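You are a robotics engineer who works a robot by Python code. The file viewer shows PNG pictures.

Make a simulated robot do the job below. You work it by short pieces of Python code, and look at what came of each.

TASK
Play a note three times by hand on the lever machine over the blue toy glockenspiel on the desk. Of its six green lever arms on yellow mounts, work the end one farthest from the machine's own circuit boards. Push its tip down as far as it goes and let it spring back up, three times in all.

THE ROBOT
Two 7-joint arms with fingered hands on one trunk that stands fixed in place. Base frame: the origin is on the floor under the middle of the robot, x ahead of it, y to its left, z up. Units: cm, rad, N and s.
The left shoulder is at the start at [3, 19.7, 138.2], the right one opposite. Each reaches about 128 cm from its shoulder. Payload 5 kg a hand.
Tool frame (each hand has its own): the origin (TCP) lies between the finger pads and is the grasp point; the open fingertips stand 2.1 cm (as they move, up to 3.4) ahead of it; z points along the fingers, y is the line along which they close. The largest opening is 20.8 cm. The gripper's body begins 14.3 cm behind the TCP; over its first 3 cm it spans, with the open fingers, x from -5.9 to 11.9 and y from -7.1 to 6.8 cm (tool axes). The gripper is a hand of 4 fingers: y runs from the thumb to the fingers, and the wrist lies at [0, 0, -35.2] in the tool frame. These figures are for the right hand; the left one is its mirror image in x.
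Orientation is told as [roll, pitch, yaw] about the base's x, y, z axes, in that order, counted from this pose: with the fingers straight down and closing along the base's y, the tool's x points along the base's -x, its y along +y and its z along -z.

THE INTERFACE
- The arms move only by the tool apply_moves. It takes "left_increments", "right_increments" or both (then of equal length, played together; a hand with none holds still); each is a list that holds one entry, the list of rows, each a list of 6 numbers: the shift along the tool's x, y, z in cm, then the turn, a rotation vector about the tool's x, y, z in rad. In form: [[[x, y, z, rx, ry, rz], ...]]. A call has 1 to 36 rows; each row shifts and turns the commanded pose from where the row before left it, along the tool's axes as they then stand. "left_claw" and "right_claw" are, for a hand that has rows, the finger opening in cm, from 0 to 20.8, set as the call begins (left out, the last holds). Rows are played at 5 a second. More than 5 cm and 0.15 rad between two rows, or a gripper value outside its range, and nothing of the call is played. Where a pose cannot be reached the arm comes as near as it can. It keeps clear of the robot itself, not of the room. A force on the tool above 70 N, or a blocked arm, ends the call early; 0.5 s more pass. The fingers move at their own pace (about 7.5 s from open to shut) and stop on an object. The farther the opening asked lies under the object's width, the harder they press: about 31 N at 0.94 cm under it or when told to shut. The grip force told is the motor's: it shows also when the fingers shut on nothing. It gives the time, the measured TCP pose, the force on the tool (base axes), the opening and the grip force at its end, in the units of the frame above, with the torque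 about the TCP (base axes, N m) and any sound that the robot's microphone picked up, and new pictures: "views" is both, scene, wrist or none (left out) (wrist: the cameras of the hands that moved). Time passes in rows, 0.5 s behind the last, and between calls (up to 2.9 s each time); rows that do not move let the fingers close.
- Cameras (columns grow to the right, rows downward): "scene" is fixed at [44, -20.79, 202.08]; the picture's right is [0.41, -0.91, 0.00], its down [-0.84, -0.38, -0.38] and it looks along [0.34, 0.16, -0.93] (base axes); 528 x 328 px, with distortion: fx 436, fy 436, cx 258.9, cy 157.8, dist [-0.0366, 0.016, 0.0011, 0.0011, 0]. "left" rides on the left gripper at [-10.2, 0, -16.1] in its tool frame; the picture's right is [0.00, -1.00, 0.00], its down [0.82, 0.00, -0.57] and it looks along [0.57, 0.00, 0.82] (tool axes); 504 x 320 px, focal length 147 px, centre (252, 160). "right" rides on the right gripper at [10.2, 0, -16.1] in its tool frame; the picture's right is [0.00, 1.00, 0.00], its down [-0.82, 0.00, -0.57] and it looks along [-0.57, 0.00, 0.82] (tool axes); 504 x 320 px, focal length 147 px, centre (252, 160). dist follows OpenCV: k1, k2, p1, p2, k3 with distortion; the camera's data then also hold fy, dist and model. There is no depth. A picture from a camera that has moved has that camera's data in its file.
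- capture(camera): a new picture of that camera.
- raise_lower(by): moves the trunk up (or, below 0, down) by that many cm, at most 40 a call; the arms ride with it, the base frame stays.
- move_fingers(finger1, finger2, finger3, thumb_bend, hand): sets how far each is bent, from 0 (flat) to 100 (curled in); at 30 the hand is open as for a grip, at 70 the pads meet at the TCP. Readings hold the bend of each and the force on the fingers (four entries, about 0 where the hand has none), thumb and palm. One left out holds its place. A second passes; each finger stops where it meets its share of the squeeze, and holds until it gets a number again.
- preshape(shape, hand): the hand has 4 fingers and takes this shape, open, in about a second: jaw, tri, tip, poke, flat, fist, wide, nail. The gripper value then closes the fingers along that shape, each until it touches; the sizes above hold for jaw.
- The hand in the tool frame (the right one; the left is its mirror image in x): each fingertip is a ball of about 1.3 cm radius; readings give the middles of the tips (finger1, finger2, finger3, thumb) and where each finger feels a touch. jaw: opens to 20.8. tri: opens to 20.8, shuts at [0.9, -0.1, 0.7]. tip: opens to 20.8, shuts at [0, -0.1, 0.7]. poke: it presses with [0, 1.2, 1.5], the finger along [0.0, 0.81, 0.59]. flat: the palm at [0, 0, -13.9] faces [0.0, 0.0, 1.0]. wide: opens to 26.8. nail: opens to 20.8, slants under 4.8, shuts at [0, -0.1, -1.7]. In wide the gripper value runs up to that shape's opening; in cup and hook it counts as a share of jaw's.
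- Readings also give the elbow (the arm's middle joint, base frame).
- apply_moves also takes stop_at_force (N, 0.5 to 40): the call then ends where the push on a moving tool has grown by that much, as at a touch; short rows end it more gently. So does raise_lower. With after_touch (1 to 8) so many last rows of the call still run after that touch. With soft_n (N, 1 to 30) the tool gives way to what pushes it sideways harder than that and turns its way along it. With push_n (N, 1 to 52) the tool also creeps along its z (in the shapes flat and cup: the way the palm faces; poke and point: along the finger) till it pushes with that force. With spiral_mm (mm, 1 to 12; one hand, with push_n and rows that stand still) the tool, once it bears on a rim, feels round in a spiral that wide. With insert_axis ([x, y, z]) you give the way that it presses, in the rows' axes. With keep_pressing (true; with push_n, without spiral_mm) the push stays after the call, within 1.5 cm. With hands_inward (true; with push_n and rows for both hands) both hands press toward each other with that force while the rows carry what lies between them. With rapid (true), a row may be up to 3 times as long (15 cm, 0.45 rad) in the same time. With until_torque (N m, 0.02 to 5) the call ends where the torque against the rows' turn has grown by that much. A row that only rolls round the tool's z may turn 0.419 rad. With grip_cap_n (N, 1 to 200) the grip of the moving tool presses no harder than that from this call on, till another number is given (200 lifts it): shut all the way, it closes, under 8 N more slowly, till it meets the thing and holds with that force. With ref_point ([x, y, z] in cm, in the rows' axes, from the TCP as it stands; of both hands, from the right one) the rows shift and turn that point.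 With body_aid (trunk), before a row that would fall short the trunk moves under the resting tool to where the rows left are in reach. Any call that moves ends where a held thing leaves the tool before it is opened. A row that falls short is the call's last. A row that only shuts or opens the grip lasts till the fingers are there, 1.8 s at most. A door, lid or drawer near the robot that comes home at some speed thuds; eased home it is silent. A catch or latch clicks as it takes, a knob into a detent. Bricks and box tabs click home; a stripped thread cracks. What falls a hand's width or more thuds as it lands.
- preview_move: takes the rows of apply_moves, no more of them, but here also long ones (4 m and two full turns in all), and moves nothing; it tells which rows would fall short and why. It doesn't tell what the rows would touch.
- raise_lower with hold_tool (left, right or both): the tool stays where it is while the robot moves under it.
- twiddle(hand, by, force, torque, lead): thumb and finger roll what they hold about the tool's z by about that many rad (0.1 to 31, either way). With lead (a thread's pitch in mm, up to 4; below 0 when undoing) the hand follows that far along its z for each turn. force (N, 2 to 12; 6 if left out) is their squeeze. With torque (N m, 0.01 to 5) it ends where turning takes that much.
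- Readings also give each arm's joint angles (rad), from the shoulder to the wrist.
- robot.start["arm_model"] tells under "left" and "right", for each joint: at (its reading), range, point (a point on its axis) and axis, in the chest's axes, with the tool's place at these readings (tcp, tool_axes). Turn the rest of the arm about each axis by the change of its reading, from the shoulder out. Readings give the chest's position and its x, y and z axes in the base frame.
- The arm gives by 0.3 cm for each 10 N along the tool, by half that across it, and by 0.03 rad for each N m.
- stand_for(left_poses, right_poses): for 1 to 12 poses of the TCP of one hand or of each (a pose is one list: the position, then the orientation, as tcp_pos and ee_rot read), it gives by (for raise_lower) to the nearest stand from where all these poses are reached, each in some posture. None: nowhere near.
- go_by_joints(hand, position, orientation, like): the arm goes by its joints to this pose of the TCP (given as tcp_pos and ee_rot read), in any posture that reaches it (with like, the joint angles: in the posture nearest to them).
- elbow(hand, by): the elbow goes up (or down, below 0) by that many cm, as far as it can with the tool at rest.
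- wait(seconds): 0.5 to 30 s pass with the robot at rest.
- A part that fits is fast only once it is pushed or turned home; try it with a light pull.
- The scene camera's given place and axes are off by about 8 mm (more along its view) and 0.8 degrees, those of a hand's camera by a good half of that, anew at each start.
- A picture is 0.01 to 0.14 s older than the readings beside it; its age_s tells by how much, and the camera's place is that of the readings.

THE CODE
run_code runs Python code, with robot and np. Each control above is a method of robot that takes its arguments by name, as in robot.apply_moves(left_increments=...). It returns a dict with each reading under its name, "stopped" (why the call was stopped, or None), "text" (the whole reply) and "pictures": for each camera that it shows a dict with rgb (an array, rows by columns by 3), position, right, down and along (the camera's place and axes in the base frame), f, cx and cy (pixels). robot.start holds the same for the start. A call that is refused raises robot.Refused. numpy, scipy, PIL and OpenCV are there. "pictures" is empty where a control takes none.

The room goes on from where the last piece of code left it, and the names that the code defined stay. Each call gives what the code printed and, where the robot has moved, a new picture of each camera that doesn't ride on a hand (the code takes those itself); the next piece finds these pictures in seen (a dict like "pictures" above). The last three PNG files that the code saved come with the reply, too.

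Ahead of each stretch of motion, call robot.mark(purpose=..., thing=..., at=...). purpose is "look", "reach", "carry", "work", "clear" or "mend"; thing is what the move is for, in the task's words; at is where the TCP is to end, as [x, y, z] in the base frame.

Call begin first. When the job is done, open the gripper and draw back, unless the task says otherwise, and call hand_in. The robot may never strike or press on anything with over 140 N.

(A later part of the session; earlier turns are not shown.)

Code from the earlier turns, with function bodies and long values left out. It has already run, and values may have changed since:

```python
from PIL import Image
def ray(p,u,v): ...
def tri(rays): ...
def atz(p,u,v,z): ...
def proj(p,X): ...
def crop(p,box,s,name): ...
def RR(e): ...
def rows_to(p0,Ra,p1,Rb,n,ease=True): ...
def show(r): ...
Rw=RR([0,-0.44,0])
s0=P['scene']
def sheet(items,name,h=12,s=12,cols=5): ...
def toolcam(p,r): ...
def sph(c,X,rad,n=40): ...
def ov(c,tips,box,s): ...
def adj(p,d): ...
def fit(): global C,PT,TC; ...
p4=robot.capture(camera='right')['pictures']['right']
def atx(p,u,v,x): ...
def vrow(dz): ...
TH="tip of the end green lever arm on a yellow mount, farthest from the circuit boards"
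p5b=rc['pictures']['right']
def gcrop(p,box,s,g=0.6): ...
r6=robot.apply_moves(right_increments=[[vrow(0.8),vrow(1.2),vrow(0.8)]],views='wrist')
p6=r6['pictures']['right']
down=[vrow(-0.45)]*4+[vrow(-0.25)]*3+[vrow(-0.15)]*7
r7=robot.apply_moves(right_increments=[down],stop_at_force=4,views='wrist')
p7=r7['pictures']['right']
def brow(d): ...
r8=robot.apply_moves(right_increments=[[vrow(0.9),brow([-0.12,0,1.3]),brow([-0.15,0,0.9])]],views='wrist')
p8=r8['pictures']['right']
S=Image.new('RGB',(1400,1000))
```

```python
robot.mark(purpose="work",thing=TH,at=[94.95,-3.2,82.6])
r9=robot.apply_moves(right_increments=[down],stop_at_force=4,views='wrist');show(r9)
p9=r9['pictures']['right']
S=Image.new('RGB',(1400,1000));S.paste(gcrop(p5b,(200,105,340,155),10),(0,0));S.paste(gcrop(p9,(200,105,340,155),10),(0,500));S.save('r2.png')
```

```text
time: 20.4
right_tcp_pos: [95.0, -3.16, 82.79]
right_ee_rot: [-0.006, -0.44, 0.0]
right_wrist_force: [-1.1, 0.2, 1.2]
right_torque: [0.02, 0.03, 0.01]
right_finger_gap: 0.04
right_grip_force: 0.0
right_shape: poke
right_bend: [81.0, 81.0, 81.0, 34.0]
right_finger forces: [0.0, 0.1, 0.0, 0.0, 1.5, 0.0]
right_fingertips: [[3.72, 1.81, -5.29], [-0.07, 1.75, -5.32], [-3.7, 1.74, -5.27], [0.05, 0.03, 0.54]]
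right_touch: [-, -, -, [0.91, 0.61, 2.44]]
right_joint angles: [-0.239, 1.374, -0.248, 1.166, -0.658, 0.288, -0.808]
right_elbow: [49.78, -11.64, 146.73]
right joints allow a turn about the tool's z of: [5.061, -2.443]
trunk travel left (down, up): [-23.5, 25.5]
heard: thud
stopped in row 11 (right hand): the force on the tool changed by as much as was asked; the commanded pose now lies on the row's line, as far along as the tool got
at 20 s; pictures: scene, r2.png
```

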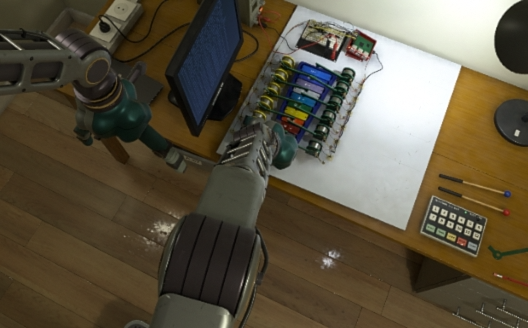

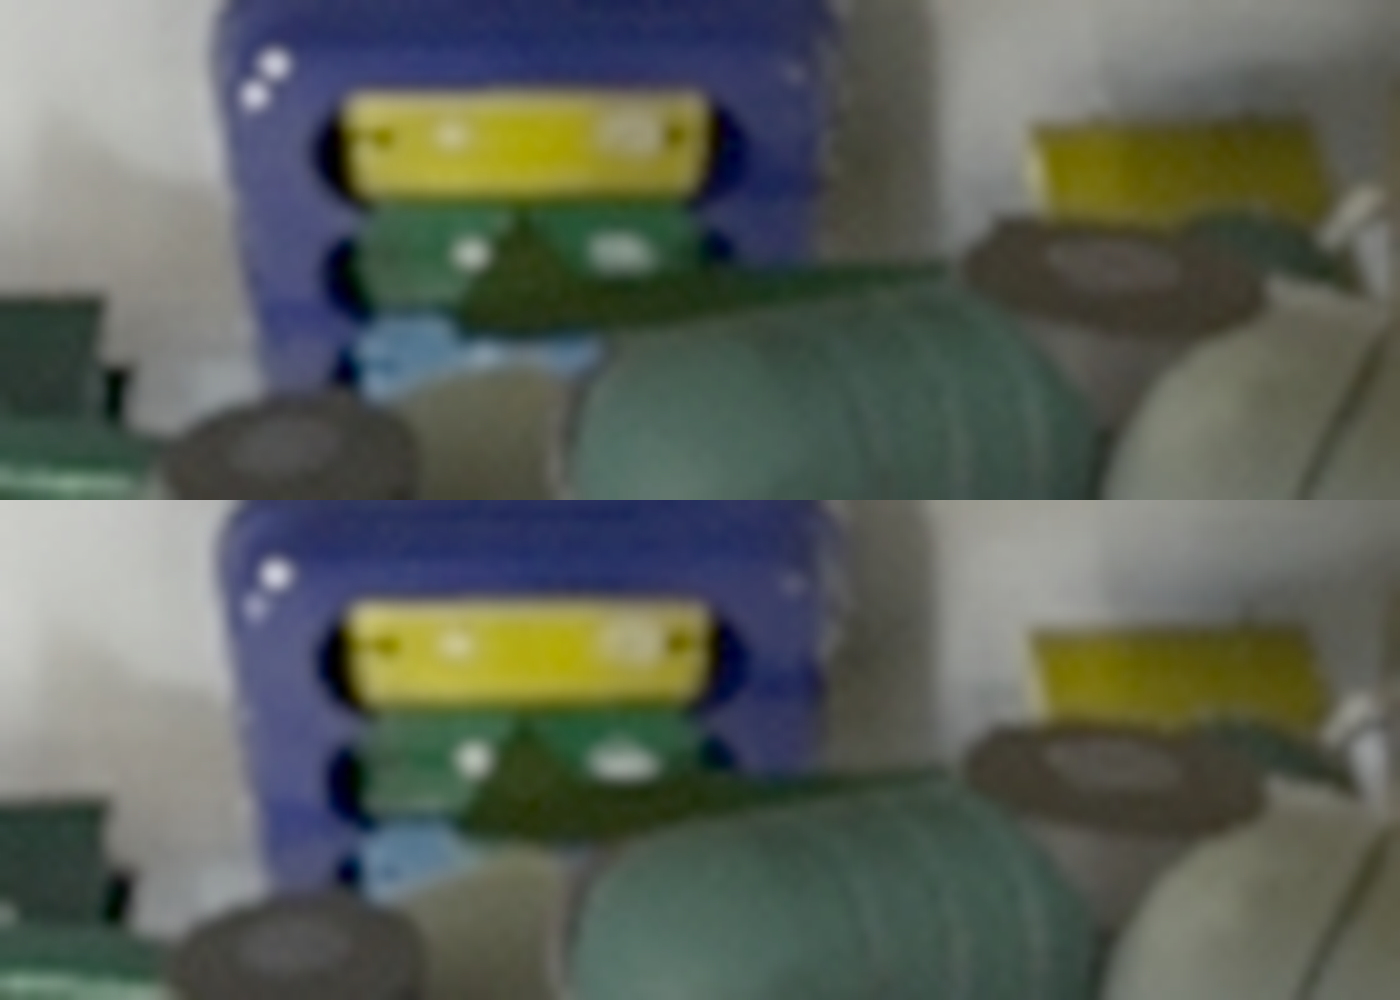

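```python
E=np.array([81,-27,98.]);S0=np.array(r9['right_tcp_pos'])
robot.mark(purpose="clear",thing=TH,at=E.tolist())
c1=S0+[0,0,13];c2=S0+[-2,-4,15]
ts=0.5-0.5*np.cos(np.linspace(0,np.pi,19))
pts=[(1-t)**3*S0+3*(1-t)**2*t*c1+3*(1-t)*t*t*c2+t**3*E for t in ts]
rows=[brow(b-a) for a,b in zip(pts,pts[1:])]
assert max(np.linalg.norm(w[:3]) for w in rows)<5
r10=robot.apply_moves(right_increments=[rows]);show(r10)
r11=robot.preshape(shape='jaw',hand='right');show(r11)
sE=robot.capture(camera='scene')['pictures']['scene']
S=Image.new('RGB',(1600,900));S.paste(gcrop(s0,(215,5,375,185),5,.8),(0,0));S.paste(gcrop(sE,(215,5,375,185),5,.8),(800,0));S.save('s.png')
S=Image.new('RGB',(1400,1120));S.paste(gcrop(s0,(232,122,332,162),14,.7),(0,0));S.paste(gcrop(sE,(232,122,332,162),14,.7),(0,560));S.save('s2.png')
```

```text
time: 25.1
right_tcp_pos: [80.96, -26.96, 97.81]
right_ee_rot: [-0.006, -0.44, 0.0]
right_wrist_force: [0.6, -0.6, -0.2]
right_torque: [0.0, 0.02, -0.02]
right_finger_gap: 0.04
right_grip_force: 0.0
right_shape: poke
right_bend: [81.0, 81.0, 81.0, 34.0]
right_finger forces: [0.1, 0.0, 0.0, 0.1, 0.1, 0.0]
right_fingertips: [[3.72, 1.81, -5.29], [-0.07, 1.75, -5.32], [-3.7, 1.74, -5.27], [-0.08, 0.02, 0.62]]
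right_joint angles: [-0.106, 0.82, -0.339, 1.822, -0.784, 0.059, -0.944]
right_elbow: [40.64, -27.33, 167.09]
right joints allow a turn about the tool's z of: [5.934, -2.618]
trunk travel left (down, up): [-23.5, 25.5]
time: 26.0
right_tcp_pos: [80.96, -26.94, 97.82]
right_ee_rot: [-0.006, -0.44, 0.0]
right_wrist_force: [-0.3, 0.8, 0.2]
right_torque: [-0.01, -0.01, -0.01]
right_finger_gap: 20.59
right_grip_force: 0.0
right_shape: jaw
right_bend: [31.0, 31.0, 31.0, 31.0]
right_finger forces: [0.1, 0.1, 0.0, 0.0, 0.0, 0.0]
right_fingertips: [[3.65, 11.46, 0.88], [0.01, 11.35, 0.95], [-3.64, 11.42, 0.94], [-0.06, -11.21, 0.91]]
right_joint angles: [-0.108, 0.82, -0.34, 1.822, -0.784, 0.059, -0.944]
right_elbow: [40.64, -27.33, 167.09]
trunk travel left (down, up): [-23.5, 25.5]
at 26 s; pictures: scene, s.png, s2.png
```

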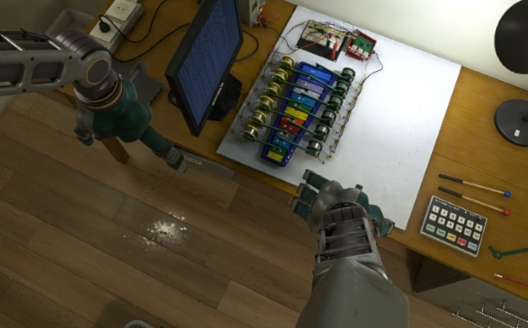

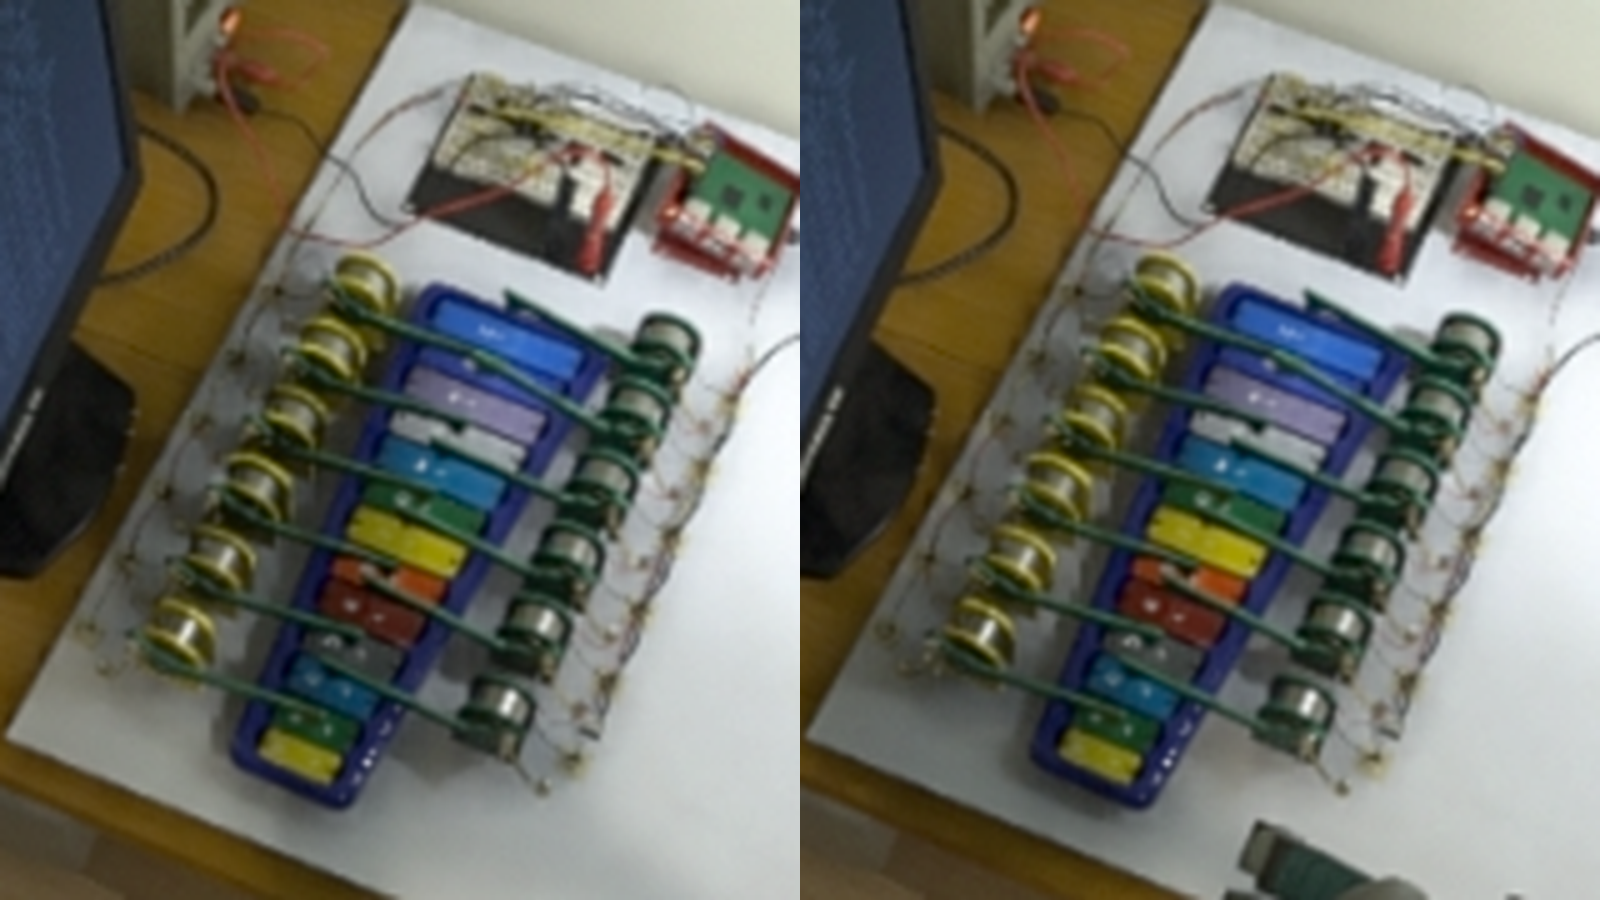

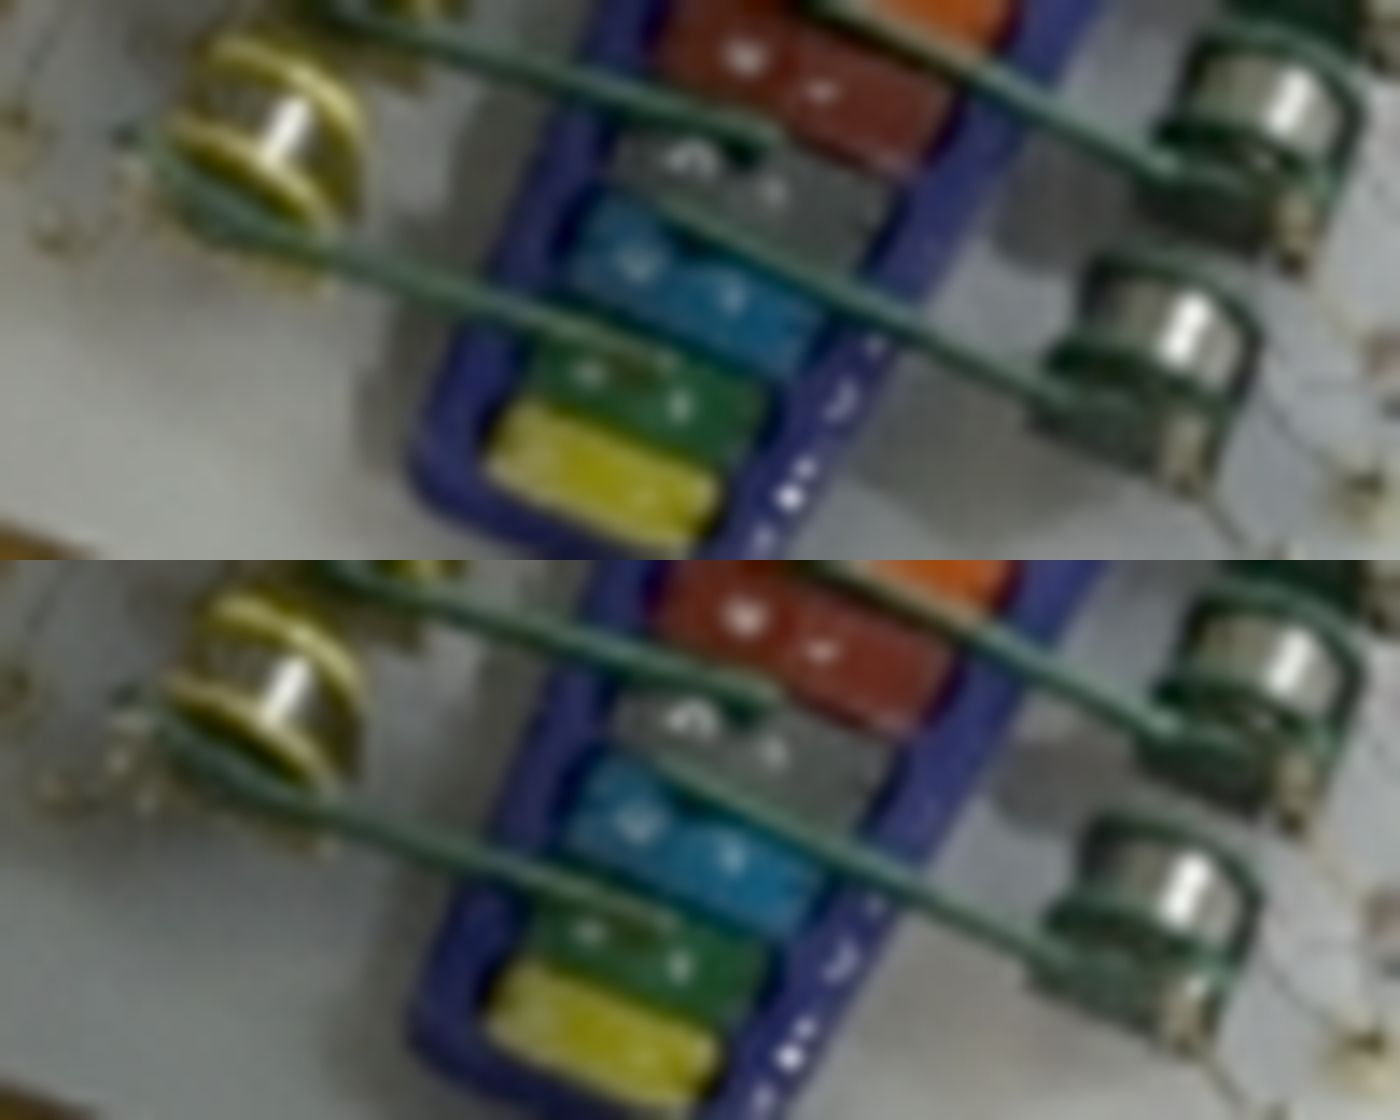

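Request:
hand_in()

```text
Handed in.
```

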